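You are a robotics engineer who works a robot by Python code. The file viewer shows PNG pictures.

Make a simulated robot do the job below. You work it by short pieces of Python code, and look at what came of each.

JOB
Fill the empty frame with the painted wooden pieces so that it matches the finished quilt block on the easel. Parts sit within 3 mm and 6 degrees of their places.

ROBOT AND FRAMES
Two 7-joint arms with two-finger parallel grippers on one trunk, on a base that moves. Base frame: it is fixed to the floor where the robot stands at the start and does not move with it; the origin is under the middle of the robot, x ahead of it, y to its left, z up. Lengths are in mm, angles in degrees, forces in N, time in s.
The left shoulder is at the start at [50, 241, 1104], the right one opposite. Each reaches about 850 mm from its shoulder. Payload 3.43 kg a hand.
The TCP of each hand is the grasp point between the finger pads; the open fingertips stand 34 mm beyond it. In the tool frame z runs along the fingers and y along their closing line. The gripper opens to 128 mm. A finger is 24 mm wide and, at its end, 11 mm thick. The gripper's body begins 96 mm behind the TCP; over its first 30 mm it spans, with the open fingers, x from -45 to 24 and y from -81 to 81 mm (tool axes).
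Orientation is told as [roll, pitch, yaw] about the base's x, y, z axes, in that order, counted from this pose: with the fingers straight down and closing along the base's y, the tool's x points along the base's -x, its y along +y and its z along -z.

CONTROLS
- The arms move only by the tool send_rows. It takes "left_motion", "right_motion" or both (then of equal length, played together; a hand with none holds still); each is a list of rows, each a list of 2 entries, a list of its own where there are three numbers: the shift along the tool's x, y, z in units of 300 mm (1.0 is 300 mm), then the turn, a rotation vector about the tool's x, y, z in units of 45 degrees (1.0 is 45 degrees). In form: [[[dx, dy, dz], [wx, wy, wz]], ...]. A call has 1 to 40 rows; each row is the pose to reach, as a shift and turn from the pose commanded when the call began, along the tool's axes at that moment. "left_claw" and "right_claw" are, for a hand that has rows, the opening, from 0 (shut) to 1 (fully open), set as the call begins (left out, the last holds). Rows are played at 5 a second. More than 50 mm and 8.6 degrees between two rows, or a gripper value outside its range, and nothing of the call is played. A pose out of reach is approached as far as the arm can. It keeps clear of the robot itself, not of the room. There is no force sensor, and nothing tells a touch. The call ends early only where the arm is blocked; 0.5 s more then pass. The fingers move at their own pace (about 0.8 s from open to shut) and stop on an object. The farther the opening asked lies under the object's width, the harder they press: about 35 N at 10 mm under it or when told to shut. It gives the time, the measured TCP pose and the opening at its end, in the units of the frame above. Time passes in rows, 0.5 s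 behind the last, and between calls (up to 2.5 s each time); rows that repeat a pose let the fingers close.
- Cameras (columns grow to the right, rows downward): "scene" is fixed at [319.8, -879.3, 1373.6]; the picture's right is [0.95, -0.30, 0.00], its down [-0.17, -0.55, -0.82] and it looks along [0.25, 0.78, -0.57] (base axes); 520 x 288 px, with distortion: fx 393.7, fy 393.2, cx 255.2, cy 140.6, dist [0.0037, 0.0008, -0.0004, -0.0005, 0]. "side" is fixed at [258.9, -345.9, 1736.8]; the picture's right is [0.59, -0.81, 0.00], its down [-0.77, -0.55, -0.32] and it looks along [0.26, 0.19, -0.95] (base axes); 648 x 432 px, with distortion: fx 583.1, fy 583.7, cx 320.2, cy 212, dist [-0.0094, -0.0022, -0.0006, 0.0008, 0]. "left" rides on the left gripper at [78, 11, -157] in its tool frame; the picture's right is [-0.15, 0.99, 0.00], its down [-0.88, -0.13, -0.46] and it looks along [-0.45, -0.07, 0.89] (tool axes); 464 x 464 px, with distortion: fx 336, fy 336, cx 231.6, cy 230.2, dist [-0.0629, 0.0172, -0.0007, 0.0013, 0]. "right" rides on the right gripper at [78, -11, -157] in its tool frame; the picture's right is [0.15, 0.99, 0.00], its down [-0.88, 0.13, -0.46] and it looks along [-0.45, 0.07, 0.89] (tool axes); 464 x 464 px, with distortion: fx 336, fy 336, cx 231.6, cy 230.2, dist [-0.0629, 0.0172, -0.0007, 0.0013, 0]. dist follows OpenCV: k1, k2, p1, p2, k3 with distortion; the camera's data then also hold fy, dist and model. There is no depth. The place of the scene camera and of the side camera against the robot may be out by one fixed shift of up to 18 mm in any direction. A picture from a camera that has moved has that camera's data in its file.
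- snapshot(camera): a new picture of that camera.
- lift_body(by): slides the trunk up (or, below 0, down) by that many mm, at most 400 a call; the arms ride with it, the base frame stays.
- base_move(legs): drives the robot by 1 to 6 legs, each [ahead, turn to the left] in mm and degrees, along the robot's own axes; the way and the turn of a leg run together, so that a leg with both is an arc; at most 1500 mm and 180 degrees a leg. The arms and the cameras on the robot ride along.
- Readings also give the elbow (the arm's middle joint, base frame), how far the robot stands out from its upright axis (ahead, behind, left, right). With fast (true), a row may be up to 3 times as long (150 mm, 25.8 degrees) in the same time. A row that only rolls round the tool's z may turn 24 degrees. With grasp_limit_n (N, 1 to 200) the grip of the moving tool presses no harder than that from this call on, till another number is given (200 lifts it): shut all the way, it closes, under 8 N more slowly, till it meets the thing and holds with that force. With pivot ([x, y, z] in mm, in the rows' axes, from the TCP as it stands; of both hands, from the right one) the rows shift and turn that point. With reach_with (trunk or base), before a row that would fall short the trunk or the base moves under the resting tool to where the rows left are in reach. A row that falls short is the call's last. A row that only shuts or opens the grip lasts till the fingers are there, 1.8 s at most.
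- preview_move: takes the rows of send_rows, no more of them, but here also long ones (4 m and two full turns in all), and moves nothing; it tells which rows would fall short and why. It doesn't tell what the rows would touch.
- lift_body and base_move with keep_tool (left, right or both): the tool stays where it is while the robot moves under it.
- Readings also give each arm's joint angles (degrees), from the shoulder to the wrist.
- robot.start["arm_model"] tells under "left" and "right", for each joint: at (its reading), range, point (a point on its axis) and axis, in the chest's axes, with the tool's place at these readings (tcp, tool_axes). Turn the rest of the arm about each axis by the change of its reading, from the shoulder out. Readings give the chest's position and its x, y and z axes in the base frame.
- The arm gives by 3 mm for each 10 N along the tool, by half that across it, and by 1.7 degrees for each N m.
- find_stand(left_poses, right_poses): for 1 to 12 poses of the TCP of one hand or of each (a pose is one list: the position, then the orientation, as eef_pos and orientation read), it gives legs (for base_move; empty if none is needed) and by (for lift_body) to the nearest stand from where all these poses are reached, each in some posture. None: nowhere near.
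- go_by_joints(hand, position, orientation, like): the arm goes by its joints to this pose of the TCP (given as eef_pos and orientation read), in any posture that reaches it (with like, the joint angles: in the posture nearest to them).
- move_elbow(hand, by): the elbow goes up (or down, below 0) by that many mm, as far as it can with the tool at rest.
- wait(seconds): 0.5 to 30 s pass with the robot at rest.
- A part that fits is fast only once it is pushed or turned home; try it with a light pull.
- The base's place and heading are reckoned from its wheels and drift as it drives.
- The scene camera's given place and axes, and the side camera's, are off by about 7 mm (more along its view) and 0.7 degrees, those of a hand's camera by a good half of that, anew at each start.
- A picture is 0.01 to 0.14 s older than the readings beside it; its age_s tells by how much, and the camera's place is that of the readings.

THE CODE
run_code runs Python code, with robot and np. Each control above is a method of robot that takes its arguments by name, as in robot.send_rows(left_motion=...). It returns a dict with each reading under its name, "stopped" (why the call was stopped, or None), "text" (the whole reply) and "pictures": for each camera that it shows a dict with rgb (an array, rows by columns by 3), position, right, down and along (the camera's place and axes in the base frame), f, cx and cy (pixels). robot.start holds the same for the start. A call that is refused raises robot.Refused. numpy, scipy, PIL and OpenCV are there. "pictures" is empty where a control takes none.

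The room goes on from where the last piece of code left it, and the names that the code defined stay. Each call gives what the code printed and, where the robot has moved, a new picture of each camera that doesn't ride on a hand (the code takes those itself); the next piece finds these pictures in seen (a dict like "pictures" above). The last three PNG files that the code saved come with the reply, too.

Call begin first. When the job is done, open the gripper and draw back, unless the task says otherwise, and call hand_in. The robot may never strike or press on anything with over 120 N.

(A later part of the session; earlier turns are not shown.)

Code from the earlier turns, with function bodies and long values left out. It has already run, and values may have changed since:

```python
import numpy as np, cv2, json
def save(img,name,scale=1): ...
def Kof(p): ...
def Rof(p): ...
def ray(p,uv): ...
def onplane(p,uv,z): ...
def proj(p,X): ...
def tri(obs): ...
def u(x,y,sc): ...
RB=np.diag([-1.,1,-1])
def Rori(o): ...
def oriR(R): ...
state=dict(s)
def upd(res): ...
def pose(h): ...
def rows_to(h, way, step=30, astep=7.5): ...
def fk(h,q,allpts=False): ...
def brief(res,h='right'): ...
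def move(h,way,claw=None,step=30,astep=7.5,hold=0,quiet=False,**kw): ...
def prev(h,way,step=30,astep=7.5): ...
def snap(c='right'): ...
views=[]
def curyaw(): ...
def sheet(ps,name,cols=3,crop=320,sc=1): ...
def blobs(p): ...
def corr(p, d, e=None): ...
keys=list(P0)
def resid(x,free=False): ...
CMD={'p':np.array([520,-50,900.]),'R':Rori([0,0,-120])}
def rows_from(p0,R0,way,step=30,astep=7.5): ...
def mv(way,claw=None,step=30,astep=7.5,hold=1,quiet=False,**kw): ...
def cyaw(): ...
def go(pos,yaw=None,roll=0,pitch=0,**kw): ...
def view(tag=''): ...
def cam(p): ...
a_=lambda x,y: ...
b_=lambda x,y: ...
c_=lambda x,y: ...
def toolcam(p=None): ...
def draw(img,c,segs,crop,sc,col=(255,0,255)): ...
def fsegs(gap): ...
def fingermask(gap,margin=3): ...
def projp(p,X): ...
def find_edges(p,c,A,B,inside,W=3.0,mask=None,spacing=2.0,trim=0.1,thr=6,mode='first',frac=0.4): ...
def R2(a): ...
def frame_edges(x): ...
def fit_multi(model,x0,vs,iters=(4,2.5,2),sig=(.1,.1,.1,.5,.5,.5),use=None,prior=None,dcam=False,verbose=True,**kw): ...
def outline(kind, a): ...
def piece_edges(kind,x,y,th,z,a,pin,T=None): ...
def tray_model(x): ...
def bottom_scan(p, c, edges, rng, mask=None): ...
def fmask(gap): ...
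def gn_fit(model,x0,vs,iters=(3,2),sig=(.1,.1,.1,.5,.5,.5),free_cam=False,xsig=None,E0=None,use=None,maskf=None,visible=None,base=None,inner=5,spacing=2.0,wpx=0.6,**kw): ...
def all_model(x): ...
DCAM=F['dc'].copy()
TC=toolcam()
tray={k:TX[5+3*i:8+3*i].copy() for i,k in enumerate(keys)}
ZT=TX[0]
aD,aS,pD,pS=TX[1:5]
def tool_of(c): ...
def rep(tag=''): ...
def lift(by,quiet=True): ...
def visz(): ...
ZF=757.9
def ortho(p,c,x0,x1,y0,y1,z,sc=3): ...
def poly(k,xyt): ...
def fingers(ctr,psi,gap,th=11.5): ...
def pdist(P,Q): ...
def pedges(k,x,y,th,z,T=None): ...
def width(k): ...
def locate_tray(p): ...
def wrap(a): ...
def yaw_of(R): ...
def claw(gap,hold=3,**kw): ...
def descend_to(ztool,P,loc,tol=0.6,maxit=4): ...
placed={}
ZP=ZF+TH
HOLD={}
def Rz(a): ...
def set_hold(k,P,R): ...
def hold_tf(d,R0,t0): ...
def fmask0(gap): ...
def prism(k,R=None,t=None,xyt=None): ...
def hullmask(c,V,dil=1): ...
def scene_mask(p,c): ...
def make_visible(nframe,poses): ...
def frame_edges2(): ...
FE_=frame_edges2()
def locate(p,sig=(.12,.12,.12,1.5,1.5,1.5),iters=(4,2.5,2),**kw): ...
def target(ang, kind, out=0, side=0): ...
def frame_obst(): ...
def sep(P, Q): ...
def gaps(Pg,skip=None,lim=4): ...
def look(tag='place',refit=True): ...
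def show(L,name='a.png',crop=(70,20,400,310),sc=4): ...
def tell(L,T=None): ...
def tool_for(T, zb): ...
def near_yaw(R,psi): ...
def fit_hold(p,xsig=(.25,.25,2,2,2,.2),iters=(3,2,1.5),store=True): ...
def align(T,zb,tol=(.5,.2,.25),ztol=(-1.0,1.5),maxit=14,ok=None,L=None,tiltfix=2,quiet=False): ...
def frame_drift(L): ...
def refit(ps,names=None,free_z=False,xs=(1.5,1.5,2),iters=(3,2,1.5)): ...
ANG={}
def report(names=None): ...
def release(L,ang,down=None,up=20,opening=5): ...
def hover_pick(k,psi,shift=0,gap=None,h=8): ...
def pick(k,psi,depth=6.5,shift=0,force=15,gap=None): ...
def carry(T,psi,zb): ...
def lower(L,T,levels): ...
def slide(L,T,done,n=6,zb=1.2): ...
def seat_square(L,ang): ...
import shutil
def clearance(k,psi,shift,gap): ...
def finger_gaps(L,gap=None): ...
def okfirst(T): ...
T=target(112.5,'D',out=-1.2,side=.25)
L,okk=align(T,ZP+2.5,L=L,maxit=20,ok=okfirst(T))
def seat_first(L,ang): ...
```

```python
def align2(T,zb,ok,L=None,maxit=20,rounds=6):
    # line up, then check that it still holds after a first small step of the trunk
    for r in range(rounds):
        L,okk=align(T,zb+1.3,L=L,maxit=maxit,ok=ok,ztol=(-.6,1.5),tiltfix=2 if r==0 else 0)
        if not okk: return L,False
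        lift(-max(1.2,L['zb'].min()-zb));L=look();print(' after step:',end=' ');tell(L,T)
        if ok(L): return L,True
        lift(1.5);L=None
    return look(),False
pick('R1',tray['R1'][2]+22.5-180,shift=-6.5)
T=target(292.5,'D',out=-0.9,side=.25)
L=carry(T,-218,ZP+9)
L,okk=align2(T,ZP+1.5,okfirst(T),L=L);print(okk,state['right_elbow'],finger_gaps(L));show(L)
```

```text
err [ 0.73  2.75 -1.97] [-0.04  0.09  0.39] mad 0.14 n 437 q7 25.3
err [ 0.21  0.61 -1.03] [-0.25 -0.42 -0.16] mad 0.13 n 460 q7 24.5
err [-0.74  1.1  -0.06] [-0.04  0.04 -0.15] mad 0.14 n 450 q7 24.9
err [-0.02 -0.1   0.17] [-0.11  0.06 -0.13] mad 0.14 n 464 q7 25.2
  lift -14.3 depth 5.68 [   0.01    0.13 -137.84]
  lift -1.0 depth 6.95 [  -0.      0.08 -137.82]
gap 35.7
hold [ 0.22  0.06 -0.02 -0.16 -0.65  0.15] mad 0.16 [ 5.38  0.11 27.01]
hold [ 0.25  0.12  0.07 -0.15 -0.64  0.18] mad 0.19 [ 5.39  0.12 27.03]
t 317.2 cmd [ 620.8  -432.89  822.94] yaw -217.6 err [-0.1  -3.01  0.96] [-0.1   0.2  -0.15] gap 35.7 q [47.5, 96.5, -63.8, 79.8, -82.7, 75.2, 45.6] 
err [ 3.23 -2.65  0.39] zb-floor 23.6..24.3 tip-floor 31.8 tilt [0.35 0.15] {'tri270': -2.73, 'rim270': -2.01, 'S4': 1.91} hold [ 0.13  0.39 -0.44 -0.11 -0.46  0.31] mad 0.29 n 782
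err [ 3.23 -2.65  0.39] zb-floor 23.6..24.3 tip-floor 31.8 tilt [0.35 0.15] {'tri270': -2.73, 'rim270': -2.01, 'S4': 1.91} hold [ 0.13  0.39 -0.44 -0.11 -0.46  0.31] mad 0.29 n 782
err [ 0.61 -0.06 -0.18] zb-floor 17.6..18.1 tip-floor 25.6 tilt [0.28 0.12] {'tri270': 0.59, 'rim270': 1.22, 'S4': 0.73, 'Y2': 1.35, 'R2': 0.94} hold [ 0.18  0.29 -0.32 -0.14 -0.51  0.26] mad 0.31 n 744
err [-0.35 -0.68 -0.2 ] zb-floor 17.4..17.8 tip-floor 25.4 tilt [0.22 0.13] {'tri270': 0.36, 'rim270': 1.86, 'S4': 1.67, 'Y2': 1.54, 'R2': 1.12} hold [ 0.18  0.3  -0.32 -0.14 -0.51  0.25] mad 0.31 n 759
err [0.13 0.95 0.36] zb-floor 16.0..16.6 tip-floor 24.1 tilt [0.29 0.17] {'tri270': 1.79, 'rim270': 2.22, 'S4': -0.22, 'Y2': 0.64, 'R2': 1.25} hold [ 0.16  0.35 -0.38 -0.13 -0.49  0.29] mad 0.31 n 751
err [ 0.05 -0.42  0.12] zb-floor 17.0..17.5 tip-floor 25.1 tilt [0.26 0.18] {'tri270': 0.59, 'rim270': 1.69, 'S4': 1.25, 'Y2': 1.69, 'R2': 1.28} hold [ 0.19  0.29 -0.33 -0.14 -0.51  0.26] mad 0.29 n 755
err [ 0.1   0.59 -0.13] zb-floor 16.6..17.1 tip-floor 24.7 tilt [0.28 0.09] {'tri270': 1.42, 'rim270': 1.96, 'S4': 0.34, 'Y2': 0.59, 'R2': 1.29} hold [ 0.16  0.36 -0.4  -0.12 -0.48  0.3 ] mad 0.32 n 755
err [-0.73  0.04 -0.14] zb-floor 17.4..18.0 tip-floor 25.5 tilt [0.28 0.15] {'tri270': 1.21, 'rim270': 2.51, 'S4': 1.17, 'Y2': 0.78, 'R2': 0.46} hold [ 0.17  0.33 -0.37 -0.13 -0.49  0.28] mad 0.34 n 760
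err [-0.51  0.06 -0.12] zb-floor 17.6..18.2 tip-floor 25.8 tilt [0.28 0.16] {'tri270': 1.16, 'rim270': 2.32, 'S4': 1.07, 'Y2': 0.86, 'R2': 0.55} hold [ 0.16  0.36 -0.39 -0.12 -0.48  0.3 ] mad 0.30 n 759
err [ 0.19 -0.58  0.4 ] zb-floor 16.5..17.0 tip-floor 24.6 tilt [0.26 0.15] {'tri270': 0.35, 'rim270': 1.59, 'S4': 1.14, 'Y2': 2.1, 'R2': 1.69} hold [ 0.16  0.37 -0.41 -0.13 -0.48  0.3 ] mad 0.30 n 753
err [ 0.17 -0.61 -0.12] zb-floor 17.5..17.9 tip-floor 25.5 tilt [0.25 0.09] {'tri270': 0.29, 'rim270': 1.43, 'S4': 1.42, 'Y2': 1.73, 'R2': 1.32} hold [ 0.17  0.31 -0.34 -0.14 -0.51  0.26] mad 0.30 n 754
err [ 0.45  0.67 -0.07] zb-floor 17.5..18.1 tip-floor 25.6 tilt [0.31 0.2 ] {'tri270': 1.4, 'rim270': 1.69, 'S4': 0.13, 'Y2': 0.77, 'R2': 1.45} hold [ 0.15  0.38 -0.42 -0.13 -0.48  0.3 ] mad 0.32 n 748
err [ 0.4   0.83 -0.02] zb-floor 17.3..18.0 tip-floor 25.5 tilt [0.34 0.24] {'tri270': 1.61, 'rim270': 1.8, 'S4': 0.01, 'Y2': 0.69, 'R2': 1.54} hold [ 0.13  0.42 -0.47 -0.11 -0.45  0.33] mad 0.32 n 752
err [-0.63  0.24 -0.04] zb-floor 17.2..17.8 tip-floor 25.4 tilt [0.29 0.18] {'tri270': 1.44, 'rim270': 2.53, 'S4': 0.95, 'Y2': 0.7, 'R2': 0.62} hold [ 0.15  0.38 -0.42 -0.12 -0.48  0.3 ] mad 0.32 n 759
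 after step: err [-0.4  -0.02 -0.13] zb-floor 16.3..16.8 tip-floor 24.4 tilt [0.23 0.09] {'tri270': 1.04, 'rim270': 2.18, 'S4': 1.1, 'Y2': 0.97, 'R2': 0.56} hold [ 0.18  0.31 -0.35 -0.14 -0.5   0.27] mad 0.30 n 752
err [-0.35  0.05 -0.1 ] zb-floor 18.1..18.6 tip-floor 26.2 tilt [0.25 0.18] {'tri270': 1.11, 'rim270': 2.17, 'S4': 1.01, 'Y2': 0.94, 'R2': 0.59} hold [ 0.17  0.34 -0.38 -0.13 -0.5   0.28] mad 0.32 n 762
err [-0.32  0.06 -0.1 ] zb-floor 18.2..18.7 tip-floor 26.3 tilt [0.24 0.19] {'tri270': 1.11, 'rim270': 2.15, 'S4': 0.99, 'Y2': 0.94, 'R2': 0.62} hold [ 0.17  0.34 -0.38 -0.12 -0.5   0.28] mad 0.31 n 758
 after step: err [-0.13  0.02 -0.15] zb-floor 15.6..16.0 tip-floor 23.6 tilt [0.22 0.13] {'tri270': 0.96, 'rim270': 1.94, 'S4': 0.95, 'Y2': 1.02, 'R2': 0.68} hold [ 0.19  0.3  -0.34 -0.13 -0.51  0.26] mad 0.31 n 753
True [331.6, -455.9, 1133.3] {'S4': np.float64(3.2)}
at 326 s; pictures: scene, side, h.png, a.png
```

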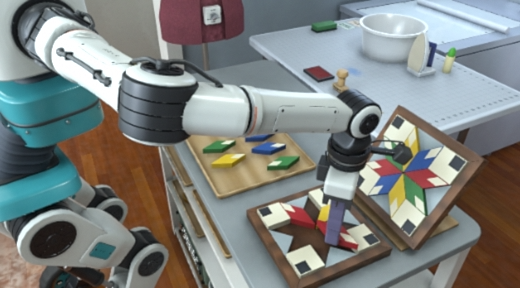

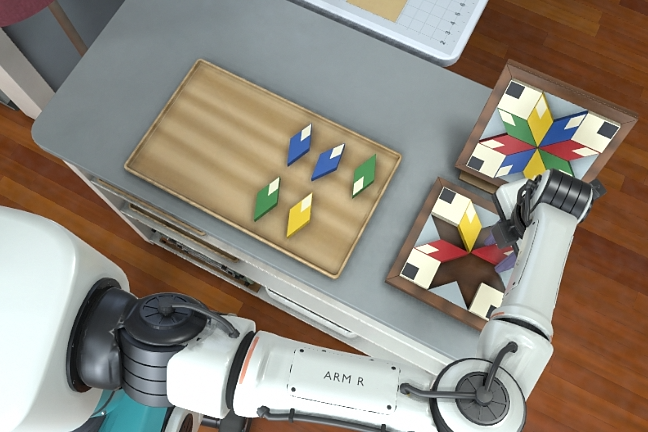

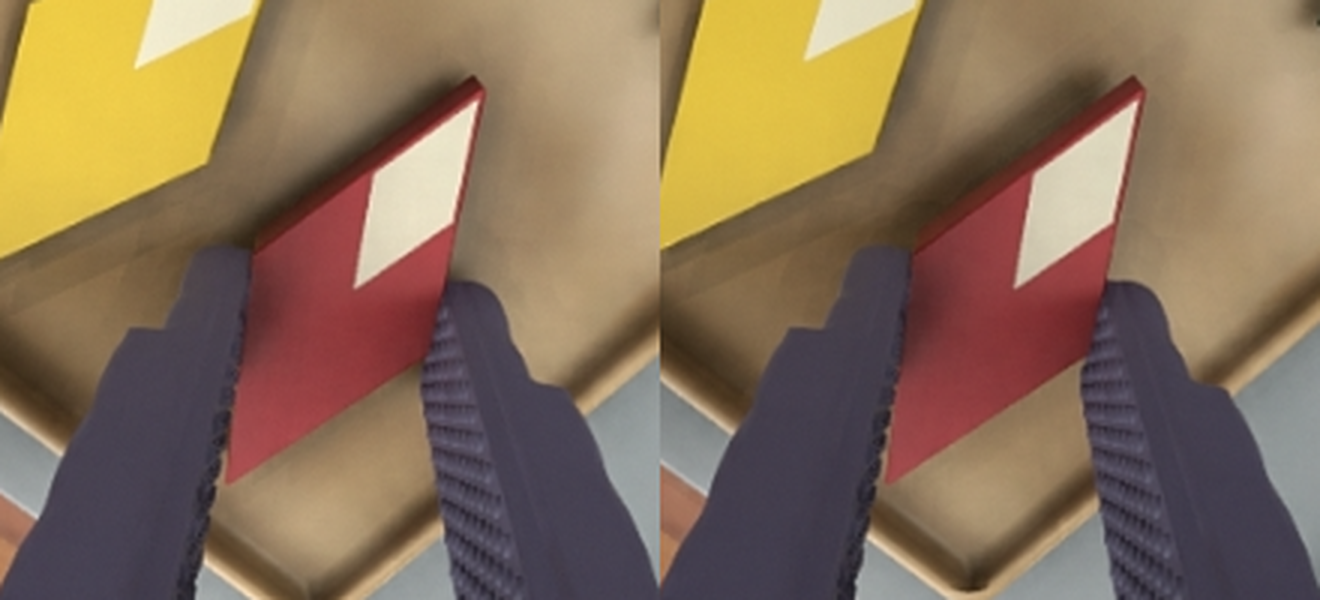

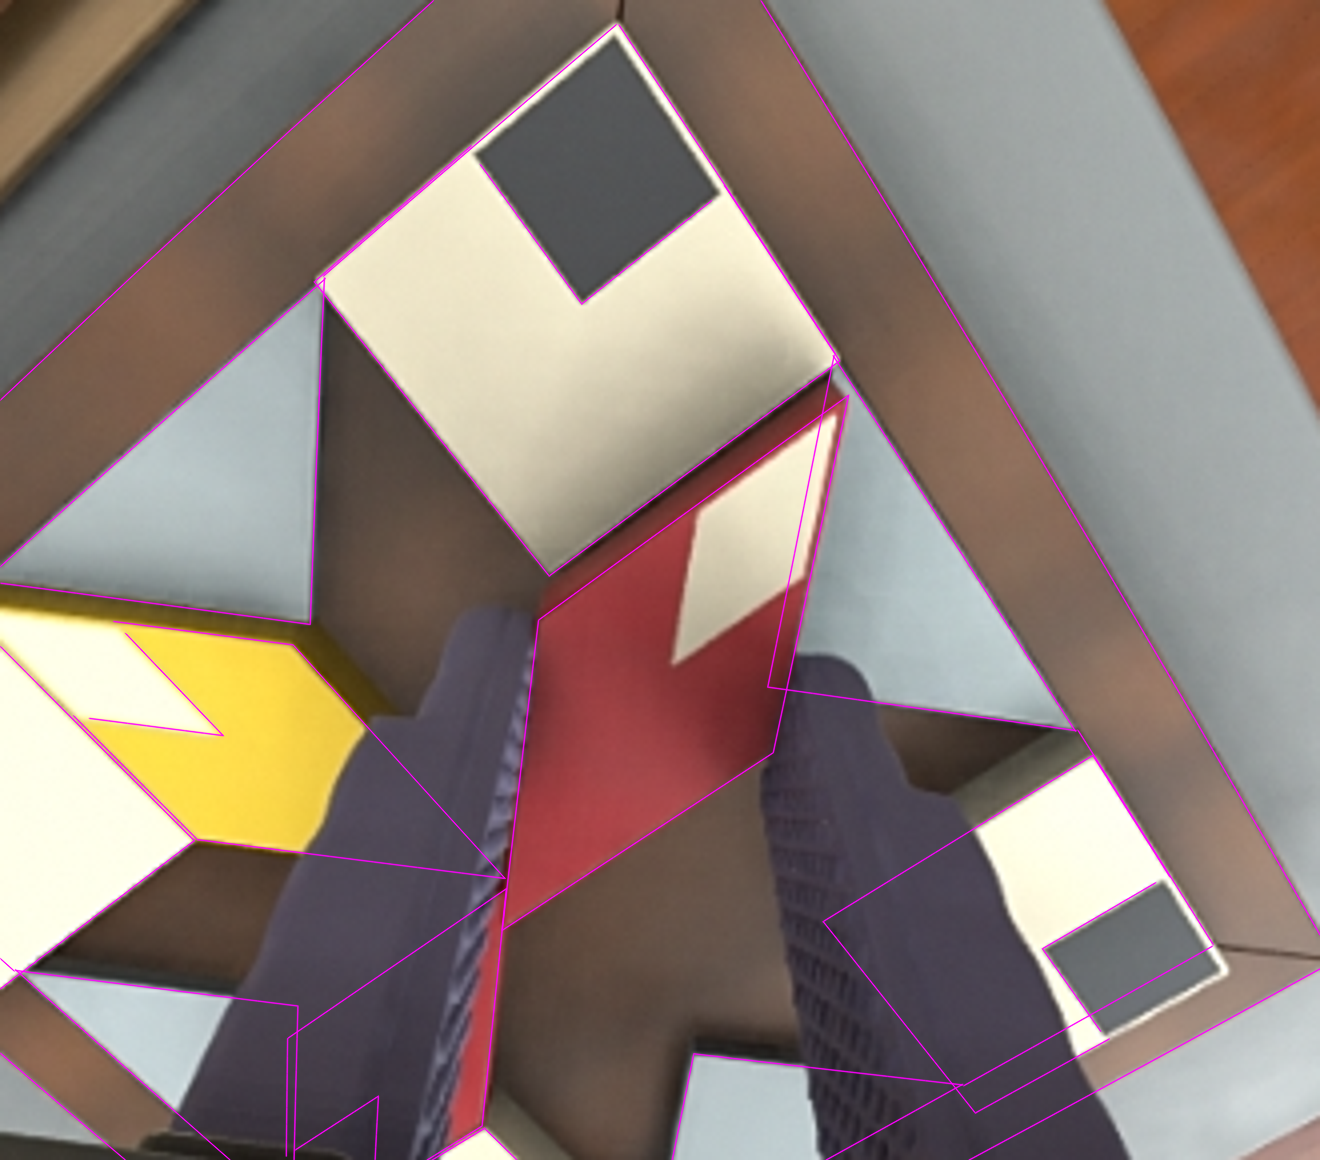

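```python
def holdyaw(): 
    Ru=RB@HOLD['R'];return np.degrees(np.arctan2(Ru[1,0],Ru[0,0]))
print('hold yaw',holdyaw())
f=seat_first(L,292.5);shutil.copy('a.png','b.png')
pick('Y1',tray['Y1'][2]+22.5-180,shift=-6.5);print('hold yaw',holdyaw())
T=target(202.5,'D',out=-0.7,side=.25)
Pt,Rt_=tool_for(T,ZP+9)
way=[([*CMD['p'][:2],850],CMD['R']),((Pt+CMD['p'])/2+[0,0,30],Rori([0,0,-230])),([Pt[0],Pt[1],850],Rt_),(Pt,Rt_)]
print(robot.preview_move(right_motion=rows_from(CMD['p'],CMD['R'],way))['text'])
```

```text
hold yaw 157.6793761362109
err [-1.07  0.2  -0.18] zb-floor 13.6..14.0 tip-floor 21.6 tilt [0.19 0.11] {'tri270': 0.89, 'rim270': 1.94, 'S4': 1.03, 'Y2': 1.05, 'R2': 0.63} hold [ 0.19  0.28 -0.32 -0.13 -0.51  0.25] mad 0.31 n 754
err [-0.85  0.16 -0.14] zb-floor 6.5..6.9 tip-floor 14.4 tilt [0.24 0.08] {'tri270': 0.8, 'rim270': 1.74, 'S4': 0.98, 'Y2': 1.2, 'R2': 0.78} hold [ 0.14  0.24 -0.36 -0.05 -0.5   0.2 ] mad 0.30 n 757
err [-1.42  0.67 -0.13] zb-floor 3.5..4.0 tip-floor 11.5 tilt [0.25 0.07] {'tri270': 1.49, 'rim270': 2.46, 'S4': 0.73, 'Y2': 0.51, 'R2': 0.89} hold [ 0.12  0.23 -0.36 -0.04 -0.51  0.18] mad 0.31 n 762
err [-1.39  0.73 -0.16] zb-floor 1.4..1.7 tip-floor 9.2 tilt [0.21 0.04] {'tri270': 1.52, 'rim270': 2.45, 'S4': 0.66, 'Y2': 0.44, 'R2': 0.99} hold [ 0.13  0.21 -0.32 -0.02 -0.5   0.15] mad 0.31 n 766
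err [-0.63  0.24 -0.11] zb-floor 1.5..1.8 tip-floor 9.2 tilt [ 0.3  -0.29] {'tri270': 0.29, 'rim270': 0.4, 'S4': 0.4, 'Y2': 2.03, 'R2': 1.36} hold [-0.05  0.03 -0.37  0.16 -0.53 -0.03] mad 0.31 n 744
err [-0.8   0.53 -0.09] zb-floor 1.7..1.9 tip-floor 9.3 tilt [ 0.31 -0.3 ] {'tri270': 0.63, 'rim270': 0.67, 'S4': 0.2, 'Y2': 1.77, 'R2': 1.4} hold [-0.07 -0.01 -0.36  0.2  -0.53 -0.07] mad 0.30 n 748
err [-1.85  0.12 -0.14] zb-floor 0.3..0.7 tip-floor 8.2 tilt [ 0.26 -0.02] {'tri270': 0.62, 'rim270': 1.47, 'S4': 0.97, 'Y2': 1.37, 'R2': 0.96} hold [ 0.12  0.18 -0.31 -0.02 -0.52  0.14] mad 0.30 n 751
err [-0.47  0.11 -0.02] zb-floor 1.4..1.6 tip-floor 9.1 tilt [ 0.23 -0.28] {'tri270': 0.17, 'rim270': 0.23, 'S4': 0.47, 'Y2': 2.26, 'R2': 1.6} hold [-0.04  0.05 -0.38  0.15 -0.53 -0.02] mad 0.30 n 739
err [-0.06  0.47 -0.05] zb-floor 1.5..1.8 tip-floor 9.1 tilt [ 0.26 -0.48] {'tri270': 0.33, 'rim270': -0.02, 'S4': -0.03, 'Y2': 2.49, 'R2': 1.6} hold [-0.13 -0.09 -0.41  0.29 -0.53 -0.14] mad 0.30 n 737
err [-0.02  0.43  0.05] zb-floor 1.5..1.8 tip-floor 9.1 tilt [ 0.16 -0.34] {'tri270': 0.31, 'rim270': -0.04, 'S4': 0.0, 'Y2': 2.57, 'R2': 1.53} hold [-0.12 -0.08 -0.43  0.3  -0.53 -0.13] mad 0.30 n 737
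err [-0.06  0.27  0.16] zb-floor 1.6..1.7 tip-floor 9.1 tilt [ 0.07 -0.21] {'tri270': 0.16, 'rim270': -0.03, 'S4': 0.09, 'Y2': 2.63, 'R2': 1.75} hold [-0.09  0.01 -0.41  0.21 -0.54 -0.07] mad 0.28 n 733
elbow [332.0, -453.0, 1118.7] drift [-0.3   0.7   0.13] {'S4': np.float64(1.5)}
 zb-floor 0.8..0.9 tip-floor 8.3 tilt [-0.02 -0.14] {'tri270': 0.01, 'rim270': -0.03, 'S4': 0.3, 'Y2': 2.63, 'R2': 1.89} hold [-0.1   0.03 -0.41  0.23 -0.53 -0.07] mad 0.28 n 736
dz {'R1': np.float64(3.568271592907377)} mad 0.28 gap 40.5
R1 292.5 off [1.97 0.84] = 2.14 mm, -0.11 deg {'tri270': 0.38, 'rim270': -0.59, 'S4': -0.72, 'R2': 2.34}
err [ 0.88  2.01 -5.9 ] [ 0.   -0.33  0.05] mad 0.18 n 403 q7 47.0
err [0.52 0.58 0.08] [0.21 0.21 0.01] mad 0.19 n 404 q7 47.6
  lift -14.4 depth 6.08 [   0.23    0.13 -150.38]
gap 35.4
hold [ 0.14 -0.02  0.04  0.03 -0.13  0.06] mad 0.07 [ 6.33  0.18 27.8 ]
hold [ 0.24 -0.01  0.08 -0.04 -0.15  0.12] mad 0.12 [ 6.26  0.15 27.85]
hold yaw 157.45753838238693
every row is in reach
at 346 s; pictures: scene, side, a.png, b.png, h.png
```

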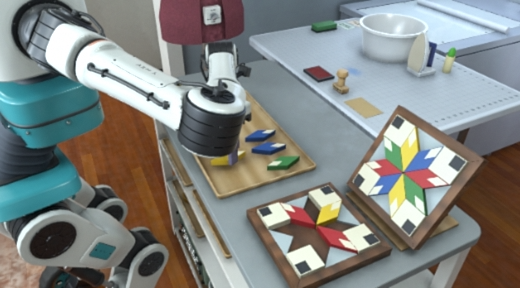

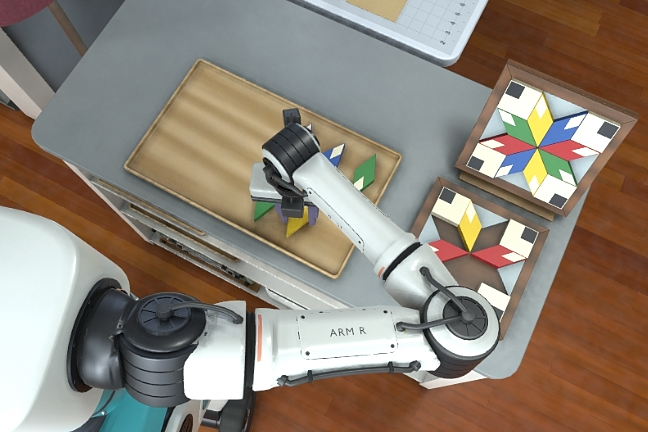

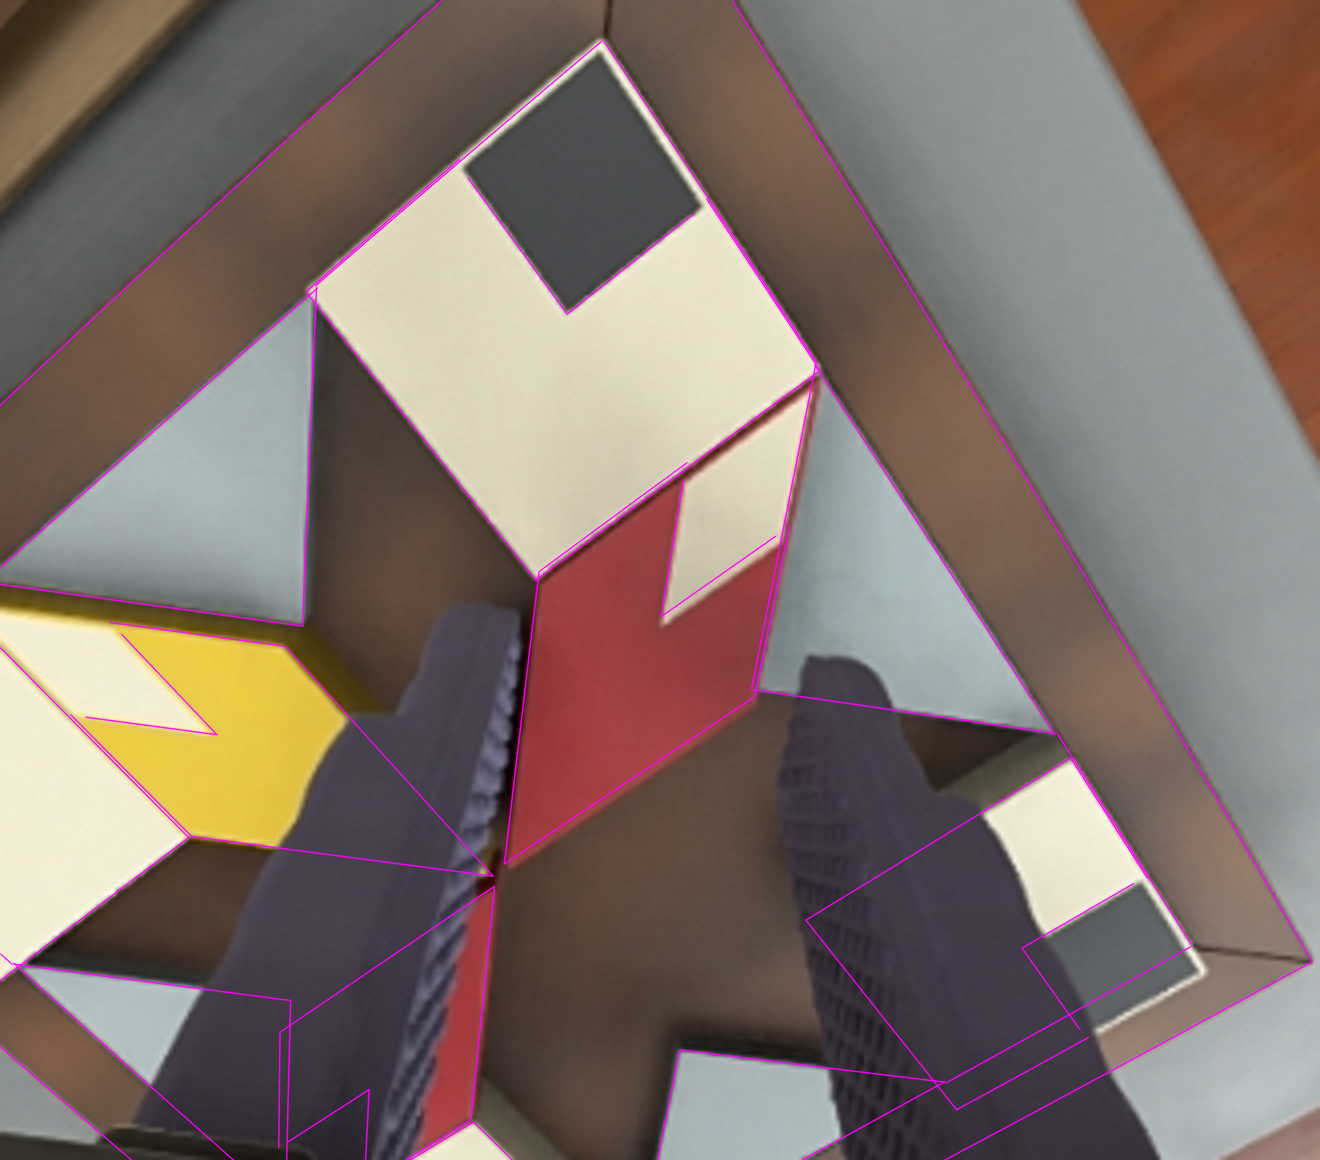

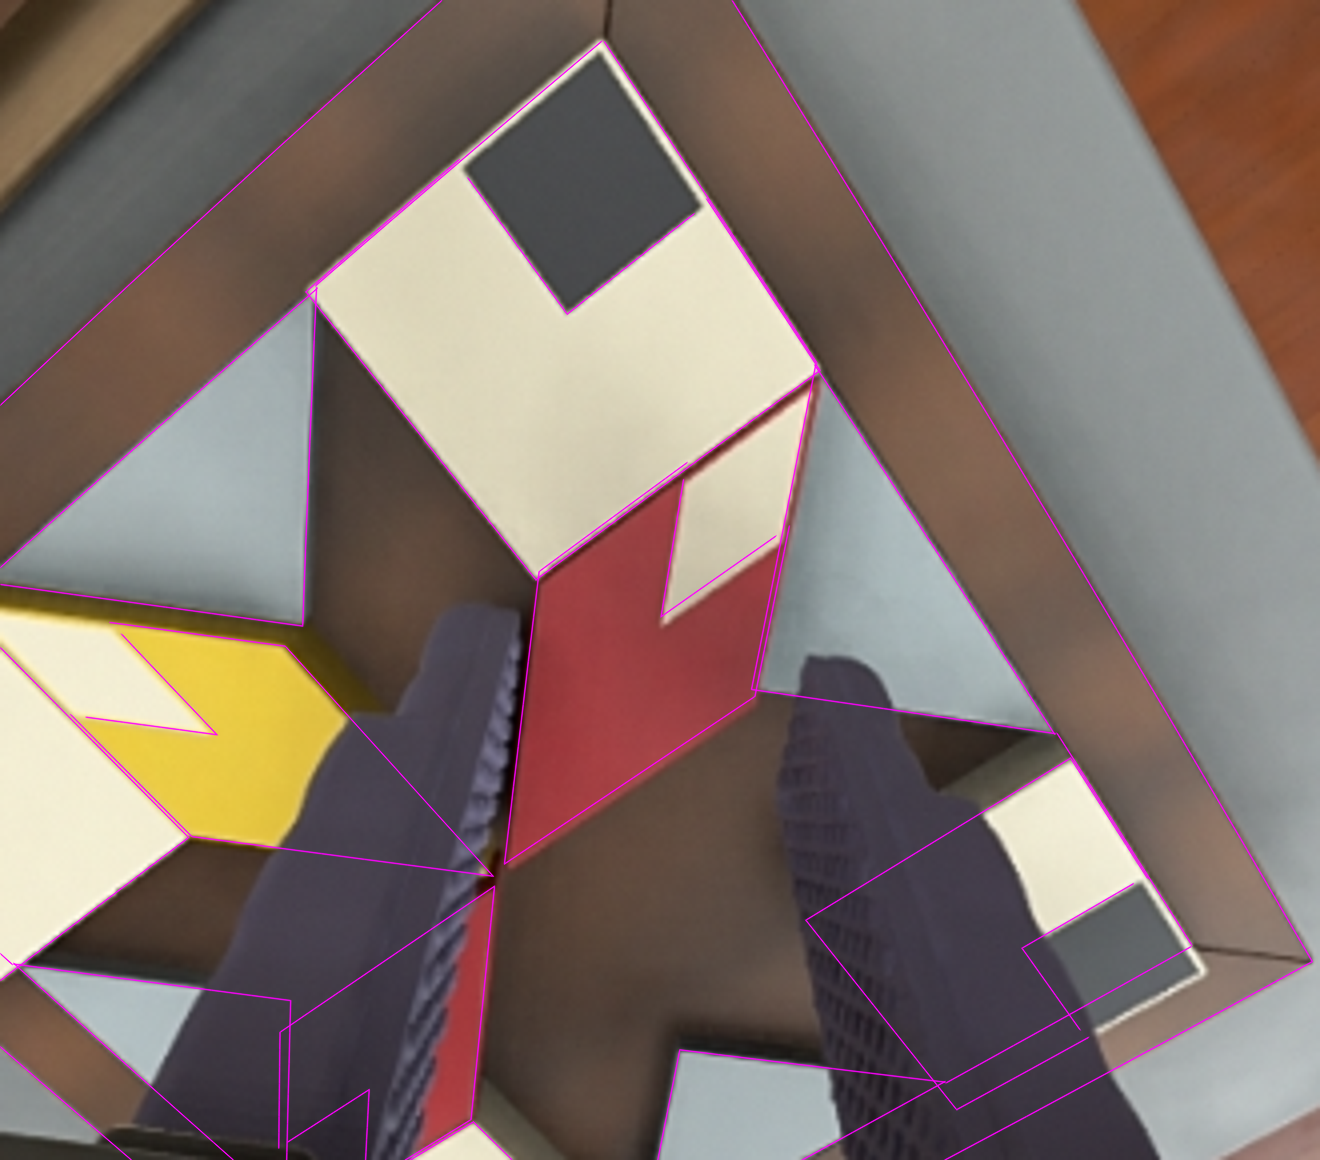

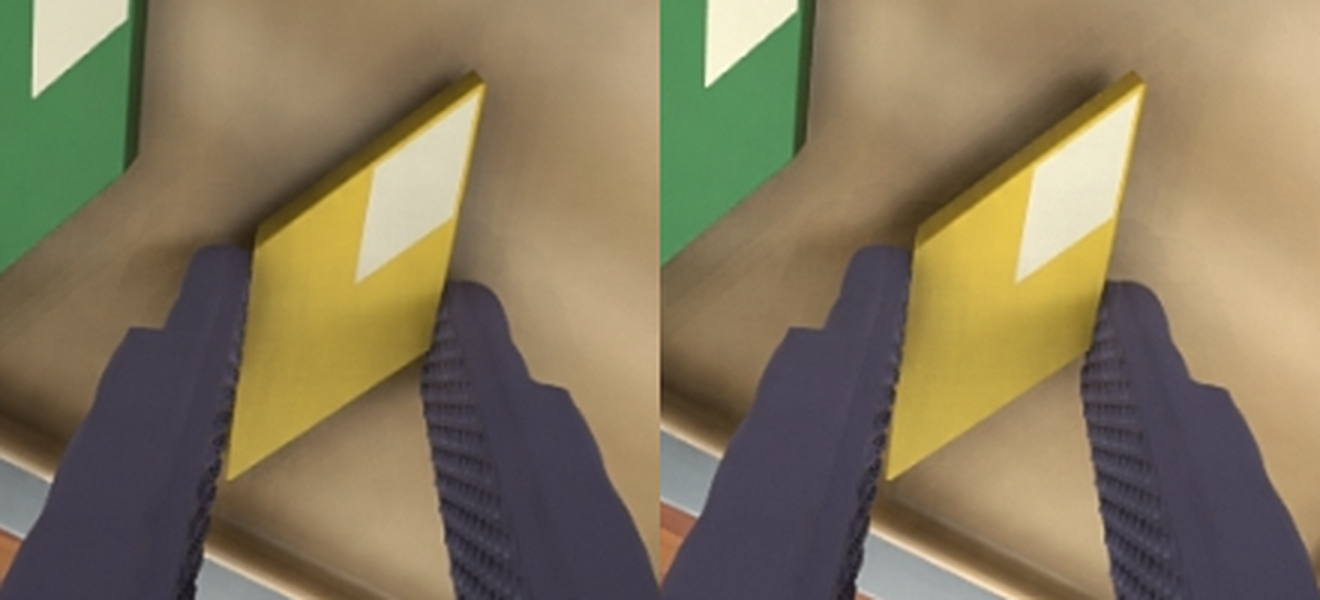

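```python
def patch_edges(kind,x,y,th,z,pin,pout,T=None):
    R=R2(th);h=(pout-pin)/2;w=h*(1 if kind=='S' else np.tan(np.radians(22.5)));m=(pin+pout)/2
    f=(lambda v:np.r_[R@np.array(v)+[x,y],z]) if T is None else (lambda v:T(np.r_[R@np.array(v)+[x,y],z]))
    k=kind if kind=='S' else 'D';c=f([m,0])
    return [(f([m,w]),f([pout-.15*h,.15*w]),c,k+'q'),(f([m,-w]),f([pout-.15*h,-.15*w]),c,k+'q')]
def pm(x):
    E=[]
    for k in keys:
        S=k[0]=='S';E+=pedges(k,*tray[k],ZT)+patch_edges(k[0],*tray[k],ZT,pS if S else pD,x[1] if S else x[0])
    return E
f=gn_fit(pm,[44.0,34.5],[views[i] for i in (3,4,7,8,9,14,16)],iters=(2.5,1.5,1.5),spacing=3,inner=3);print(f['x'],f['mad'])
qD,qS=f['x']
M=pm(f['x'])
for i,k in enumerate(keys): print(k,[round(float(np.median(f['r'][(f['eid']//8==i)&np.isin(f['eid']%8,j)])),2) for j in ((0,1,2,3),(4,5),(6,7))],end='; ')
def full_edges(k,x,y,th,z,T=None):
    S=k[0]=='S';return pedges(k,x,y,th,z,T)+patch_edges(k[0],x,y,th,z,pS if S else pD,qS if S else qD,T)
def free_flags(k,poses):
    fl=[]
    for A,B,I,kind in full_edges(k,*poses[k],0):
        ok=True
        if kind[1]=='e':
            m=(A+B)[:2]/2;d=(B-A)[:2];n=np.array([d[1],-d[0]])/np.linalg.norm(d)
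            if n@(I[:2]-m)>0:n=-n
            q=m+5*n
            ok=not any(cv2.pointPolygonTest(poly(j,x).astype(np.float32),tuple(map(float,q)),False)>0 for j,x in poses.items() if j!=k)
        fl.append(ok)
    return fl
def locate(p,sig=(.12,.12,.12,1.5,1.5,1.5),iters=(4,2.5,1.6),**kw):
    M=FE_+[e for k,x in placed.items() for e,o in zip(full_edges(k,*x,ZP),free_flags(k,placed)) if o]
    f=gn_fit(lambda x:M,[],[p],iters=iters,sig=sig,maskf=scene_mask,visible=make_visible(len(FE_),placed),inner=3,**kw)
    return corr(p,DCAM,f['E'][0]),f
def refit(ps,names=None,free_z=False,xs=(1.5,1.5,2),iters=(3,2,1.6)):
    names=names or list(placed);FL={k:free_flags(k,placed) for k in placed}
    x0=np.r_[np.concatenate([placed[k] for k in names]),np.zeros(len(names))];n=len(names)
    fixed=list(FE_)+[e for k in placed if k not in names for e,o in zip(full_edges(k,*placed[k],ZP),FL[k]) if o]
    cache={}
    def model(x):
        E=list(fixed)
        for i,k in enumerate(names):
            key=(k,*x[3*i:3*i+3],x[3*n+i])
            if key not in cache: cache[key]=[e for e,o in zip(full_edges(k,*x[3*i:3*i+3],ZP+x[3*n+i]),FL[k]) if o]
            E+=cache[key]
        return E
    f=gn_fit(model,x0,ps,iters=iters,sig=(.12,.12,.12,1.5,1.5,1.5),xsig=np.r_[np.tile(xs,n),np.full(n,3 if free_z else .01)],maskf=scene_mask,visible=make_visible(len(FE_),placed),inner=3)
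    f['poses']={k:f['x'][3*i:3*i+3].copy() for i,k in enumerate(names)}
    if not free_z: placed.update(f['poses'])
    f['dz']={k:round(float(v),2) for k,v in zip(names,f['x'][3*n:])}
    return f
placed['R1']=target(292.5,'D',out=1.0,side=.1)
def hview(tag='survey'):
    p=view(tag)
    if HOLD: p['held']=prism(HOLD['k'],HOLD['R'],HOLD['t'])
    return p
go([*CMD['p'][:2],850],step=20,quiet=True,hold=0)
sv=[]
go([540,-395,850],-173,step=25,astep=6.5,hold=2);sv.append(hview())
go([600,-345,850],-263,step=25,astep=6.5,hold=2);sv.append(hview())
last=[p for p in views if p['tag'] in('placed','released')][-2:]
f=refit(sv+last);print(f['mad']);report()
f2=refit(sv+last,free_z=True);print(f2['dz'])
show(dict(p=sv[0],c=corr(sv[0],DCAM,f['E'][0])),'a.png',crop=(70,0,400,290));show(dict(p=sv[1],c=corr(sv[1],DCAM,f['E'][1])),'b.png',crop=(70,0,400,290))
```

```text
[44.99 34.58] 0.13803100358807882
R1 [0.02, 0.09, -0.06]; Y1 [-0.02, -0.02, -0.67]; G1 [0.03, 0.05, -0.03]; R2 [0.09, 0.06, 0.18]; S1 [0.02, 0.03, 0.02]; S2 [-0.03, -0.09, -0.06]; G2 [-0.01, 0.04, 0.09]; B1 [0.04, -0.03, -0.01]; B2 [0.02, -0.04, 0.03]; Y2 [-0.08, -0.11, -0.81]; S3 [0.02, 0.09, -0.02]; S4 [-0.01, 0.11, 0.01]; t 349.5 cmd [ 540. -395.  850.] yaw -173.0 err [-1.6 -2.8  3.9] [ 0.   0.  -0.2] gap 35.4 q [55.2, 111.8, -72.6, 105.1, -81.6, 72.2, 11.4] 
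t 352.7 cmd [ 600. -345.  850.] yaw -263.0 err [-1.9 -2.1  2. ] [-0.12  0.19 -0.1 ] gap 35.4 q [53.6, 97.8, -63.7, 98.5, -86.8, 79.7, 109.0] 
0.18491947382399465
S4 315 off [ 0.5  -0.04] = 0.50 mm, 0.00 deg {'tri0': 0.79, 'rim0': -0.04, 'tri270': 0.73, 'rim270': -0.1, 'R1': 0.68}
S2 135 off [0.22 0.14] = 0.26 mm, -0.05 deg {'tri90': 0.64, 'rim90': 0.21, 'tri180': 0.48, 'rim180': 0.01, 'R2': 0.39}
S3 45 off [ 0.48 -0.09] = 0.49 mm, 0.08 deg {'tri0': 0.72, 'rim0': -0.15, 'tri90': 0.77, 'rim90': -0.03, 'Y2': 0.31}
S1 225 off [0.32 0.15] = 0.36 mm, 0.11 deg {'tri180': 0.79, 'rim180': 0.11, 'tri270': 0.48, 'rim270': -0.1}
Y2 22.5 off [0.81 0.36] = 0.88 mm, 0.12 deg {'tri0': 0.44, 'rim0': 0.36, 'S3': 0.31, 'R2': 2.24}
R2 112.5 off [0.45 0.24] = 0.51 mm, 0.24 deg {'tri90': 0.45, 'rim90': 0.69, 'S2': 0.39, 'Y2': 2.24, 'R1': 1.45}
R1 292.5 off [ 0.76 -0.07] = 0.76 mm, 0.19 deg {'tri270': 0.06, 'rim270': 0.27, 'S4': 0.68, 'R2': 1.45}
{'S4': 0.21, 'S2': 0.36, 'S3': 0.1, 'S1': -0.38, 'Y2': 0.38, 'R2': -1.13, 'R1': -0.32}
at 353 s; pictures: scene, side, a.png, b.png
```

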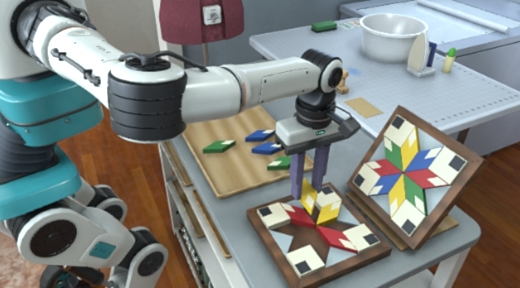

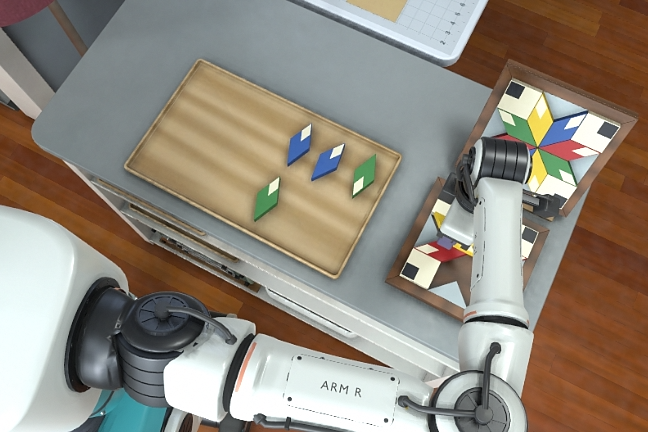

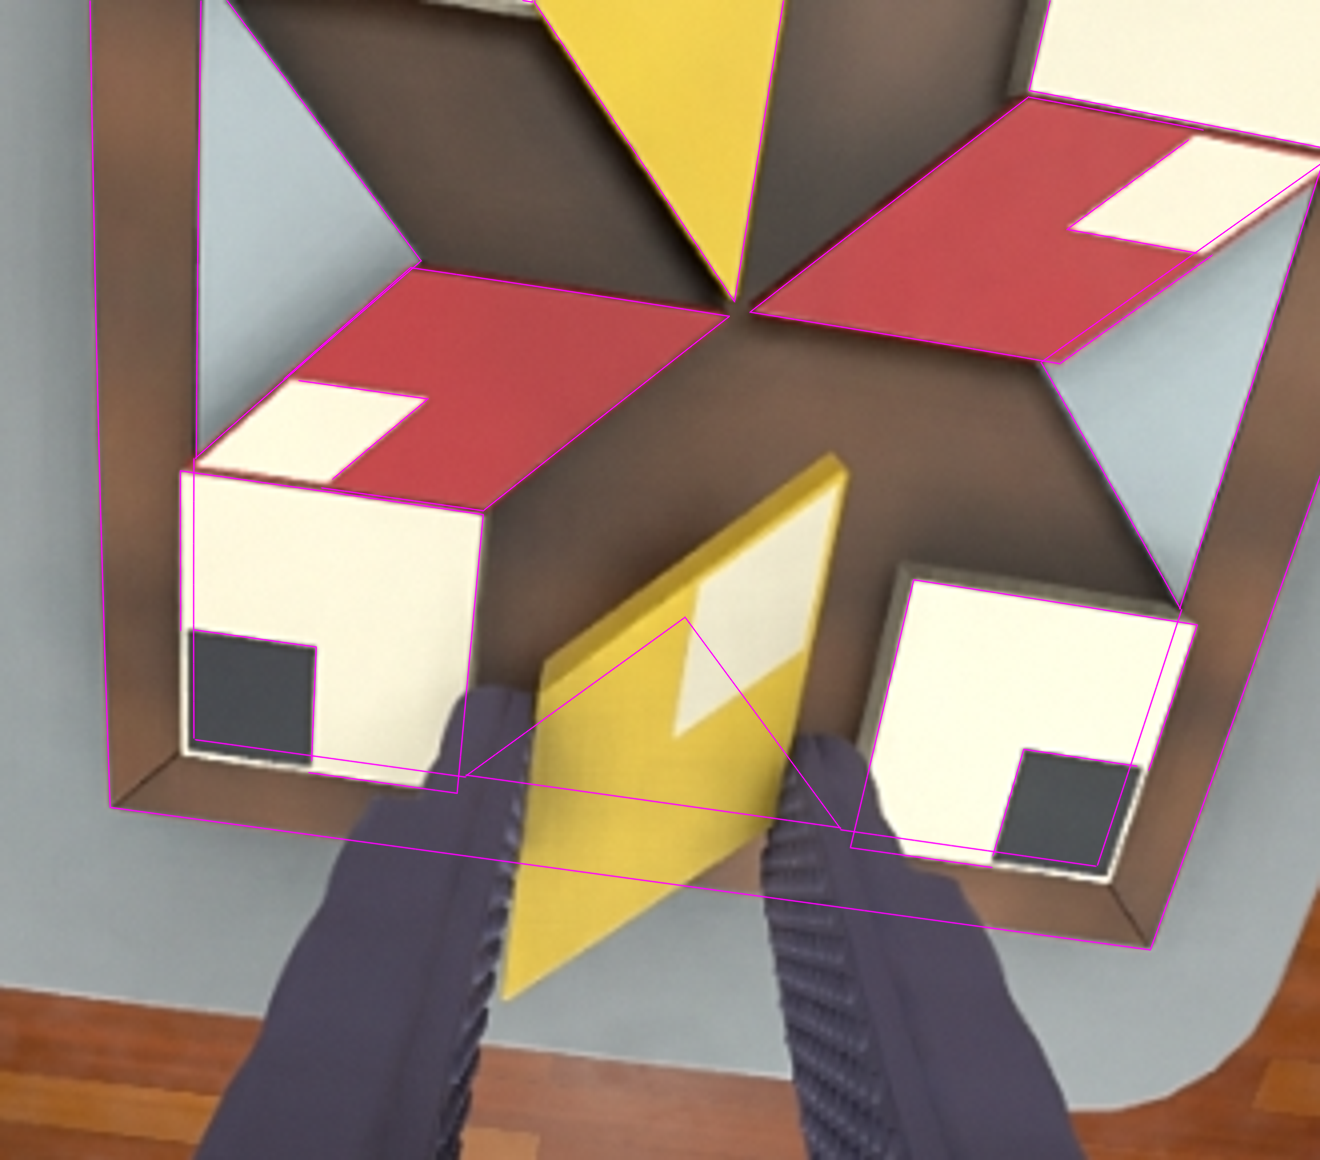

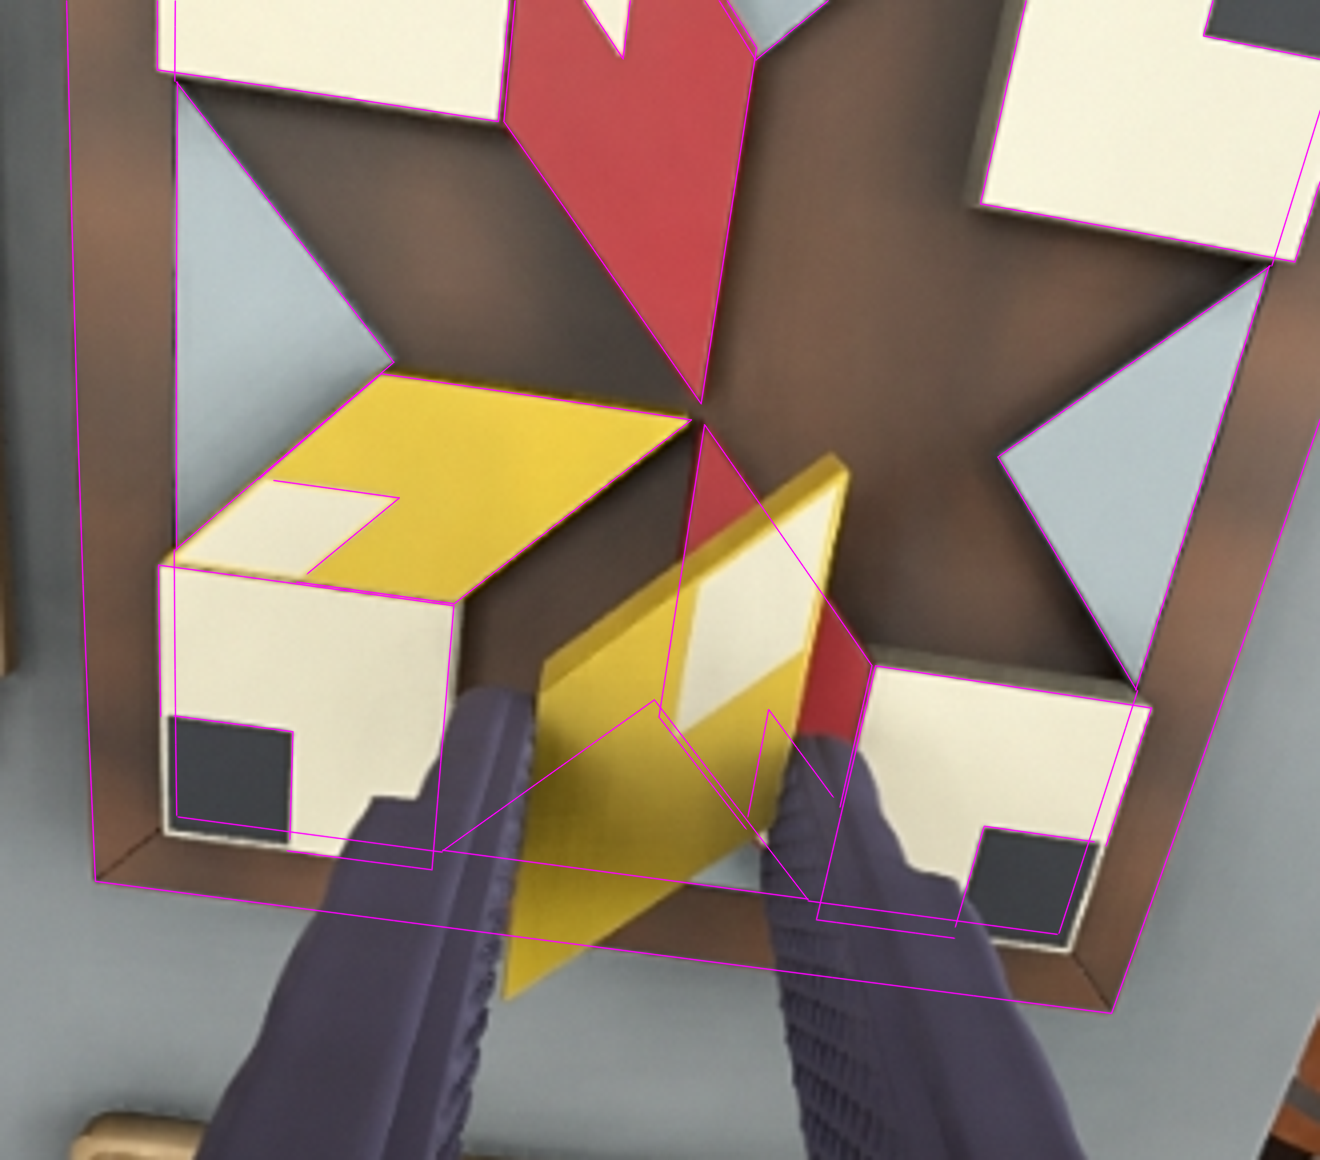

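```python
def full_edges(k,x,y,th,z,T=None):
    S=k[0]=='S';E=pedges(k,x,y,th,z,T)
    return E if k[0]=='Y' else E+patch_edges(k[0],x,y,th,z,pS if S else pD,qS if S else qD,T)
f=refit(sv+last);report(['Y2','R2','R1'])
def fit_hold(p,xsig=(.25,.25,2,2,2,.2),iters=(3,2,1.5),store=True):
    k=HOLD['k']
    def model(d):
        R,t=hold_tf(d,HOLD['R0'],HOLD['t0']);return full_edges(k,0,0,0,0,T=lambda v:R@v+t)
    f=gn_fit(model,np.zeros(6),[p],iters=iters,sig=(1e-4,)*6,xsig=xsig,base=lambda p,d,e:corr(TC,e),maskf=lambda p,c:fmask0(p['gap']),spacing=1.5,inner=3,wpx=.4)
    if store: HOLD['R'],HOLD['t']=hold_tf(f['x'],HOLD['R0'],HOLD['t0'])
    return f
def release(L,ang,down=None,up=20,opening=5):
    k=HOLD['k']
    if down: lift(-down);L=look();tell(L)
    claw(width(k)+opening,hold=4);placed[k]=L['xyt'].copy();ANG[k]=ang;HOLD.clear()
    p0=view('released');lift(up);p=view('placed')
    f=refit([p0,p],[k]);f2=refit([p0,p],[k],free_z=True);print('dz',f2['dz'],'mad %.2f'%f['mad'],'gap',state['right_finger_gap']);report([k])
    show(dict(p=p,c=corr(p,DCAM,f['E'][1])));return f
T=target(202.5,'D',out=-0.5,side=.2)
L=carry(T,-307.8,ZP+9)
okY=lambda L:min(L['gaps'].values())>.5 and np.linalg.norm(L['xyt'][:2]-T[:2])<1 and abs(wrap(L['xyt'][2]-T[2]))<.4
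L,okk=align2(T,ZP+1.5,okY,L=L);print(okk,state['right_elbow'],finger_gaps(L));show(L)
```

```text
Y2 22.5 off [0.65 0.34] = 0.73 mm, 0.02 deg {'tri0': 0.49, 'rim0': 0.47, 'S3': 0.43, 'R2': 2.08}
R2 112.5 off [0.44 0.25] = 0.50 mm, 0.23 deg {'tri90': 0.47, 'rim90': 0.7, 'S2': 0.4, 'Y2': 2.08, 'R1': 1.44}
R1 292.5 off [ 0.76 -0.08] = 0.76 mm, 0.20 deg {'tri270': 0.04, 'rim270': 0.27, 'S4': 0.69, 'R2': 1.44}
t 355.7 cmd [ 564.25 -414.48  823.73] yaw -307.7 err [-2.55 -1.92  1.17] [ 0.    0.   -0.16] gap 35.4 q [51.4, 106.9, -73.4, 96.8, -81.3, 68.4, 142.1] 
err [4.77 1.89 0.03] zb-floor 24.0..24.1 tip-floor 32.5 tilt [0.11 0.12] {'tri180': 0.72, 'rim180': -2.2, 'S1': -2.53} hold [ 0.13  0.07 -0.05  0.06 -0.06  0.04] mad 0.30 n 783
err [4.77 1.89 0.03] zb-floor 24.0..24.1 tip-floor 32.5 tilt [0.11 0.12] {'tri180': 0.72, 'rim180': -2.2, 'S1': -2.53} hold [ 0.13  0.07 -0.05  0.06 -0.06  0.04] mad 0.30 n 783
err [-1.25 -0.14  0.1 ] zb-floor 19.5..19.7 tip-floor 28.0 tilt [0.02 0.12] {'tri180': 1.15, 'rim180': 2.61, 'S1': 1.64, 'Y2': 0.67, 'R2': 1.07, 'R1': 1.34} hold [ 0.05  0.05 -0.08  0.11 -0.05 -0.  ] mad 0.29 n 864
err [-0.3   0.68  0.04] zb-floor 17.4..17.5 tip-floor 25.8 tilt [0.02 0.11] {'tri180': 1.55, 'rim180': 2.03, 'S1': 0.51, 'Y2': 1.83, 'R2': 2.24, 'R1': 0.9} hold [ 0.04  0.   -0.07  0.14 -0.06 -0.04] mad 0.30 n 854
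 after step: err [0.87 0.97 0.03] zb-floor 16.3..16.4 tip-floor 24.7 tilt [0.04 0.13] {'tri180': 1.37, 'rim180': 1.05, 'S1': -0.2, 'Y2': 2.56, 'R2': 2.96, 'R1': 1.36} hold [ 0.04 -0.01 -0.05  0.13 -0.07 -0.05] mad 0.30 n 842
err [0.24 0.33 0.07] zb-floor 17.2..17.3 tip-floor 25.6 tilt [0.05 0.1 ] {'tri180': 1.01, 'rim180': 1.39, 'S1': 0.64, 'Y2': 1.69, 'R2': 2.1, 'R1': 1.46} hold [ 0.04  0.01 -0.07  0.13 -0.06 -0.03] mad 0.30 n 848
 after step: err [-0.03  0.21  0.08] zb-floor 16.1..16.2 tip-floor 24.6 tilt [0.03 0.11] {'tri180': 1.0, 'rim180': 1.6, 'S1': 0.85, 'Y2': 1.47, 'R2': 1.88, 'R1': 1.47} hold [ 0.04 -0.01 -0.06  0.13 -0.07 -0.05] mad 0.30 n 847
True [289.0, -464.1, 1162.1] {'S1': np.float64(3.8)}
at 359 s; pictures: scene, side, a.png
```

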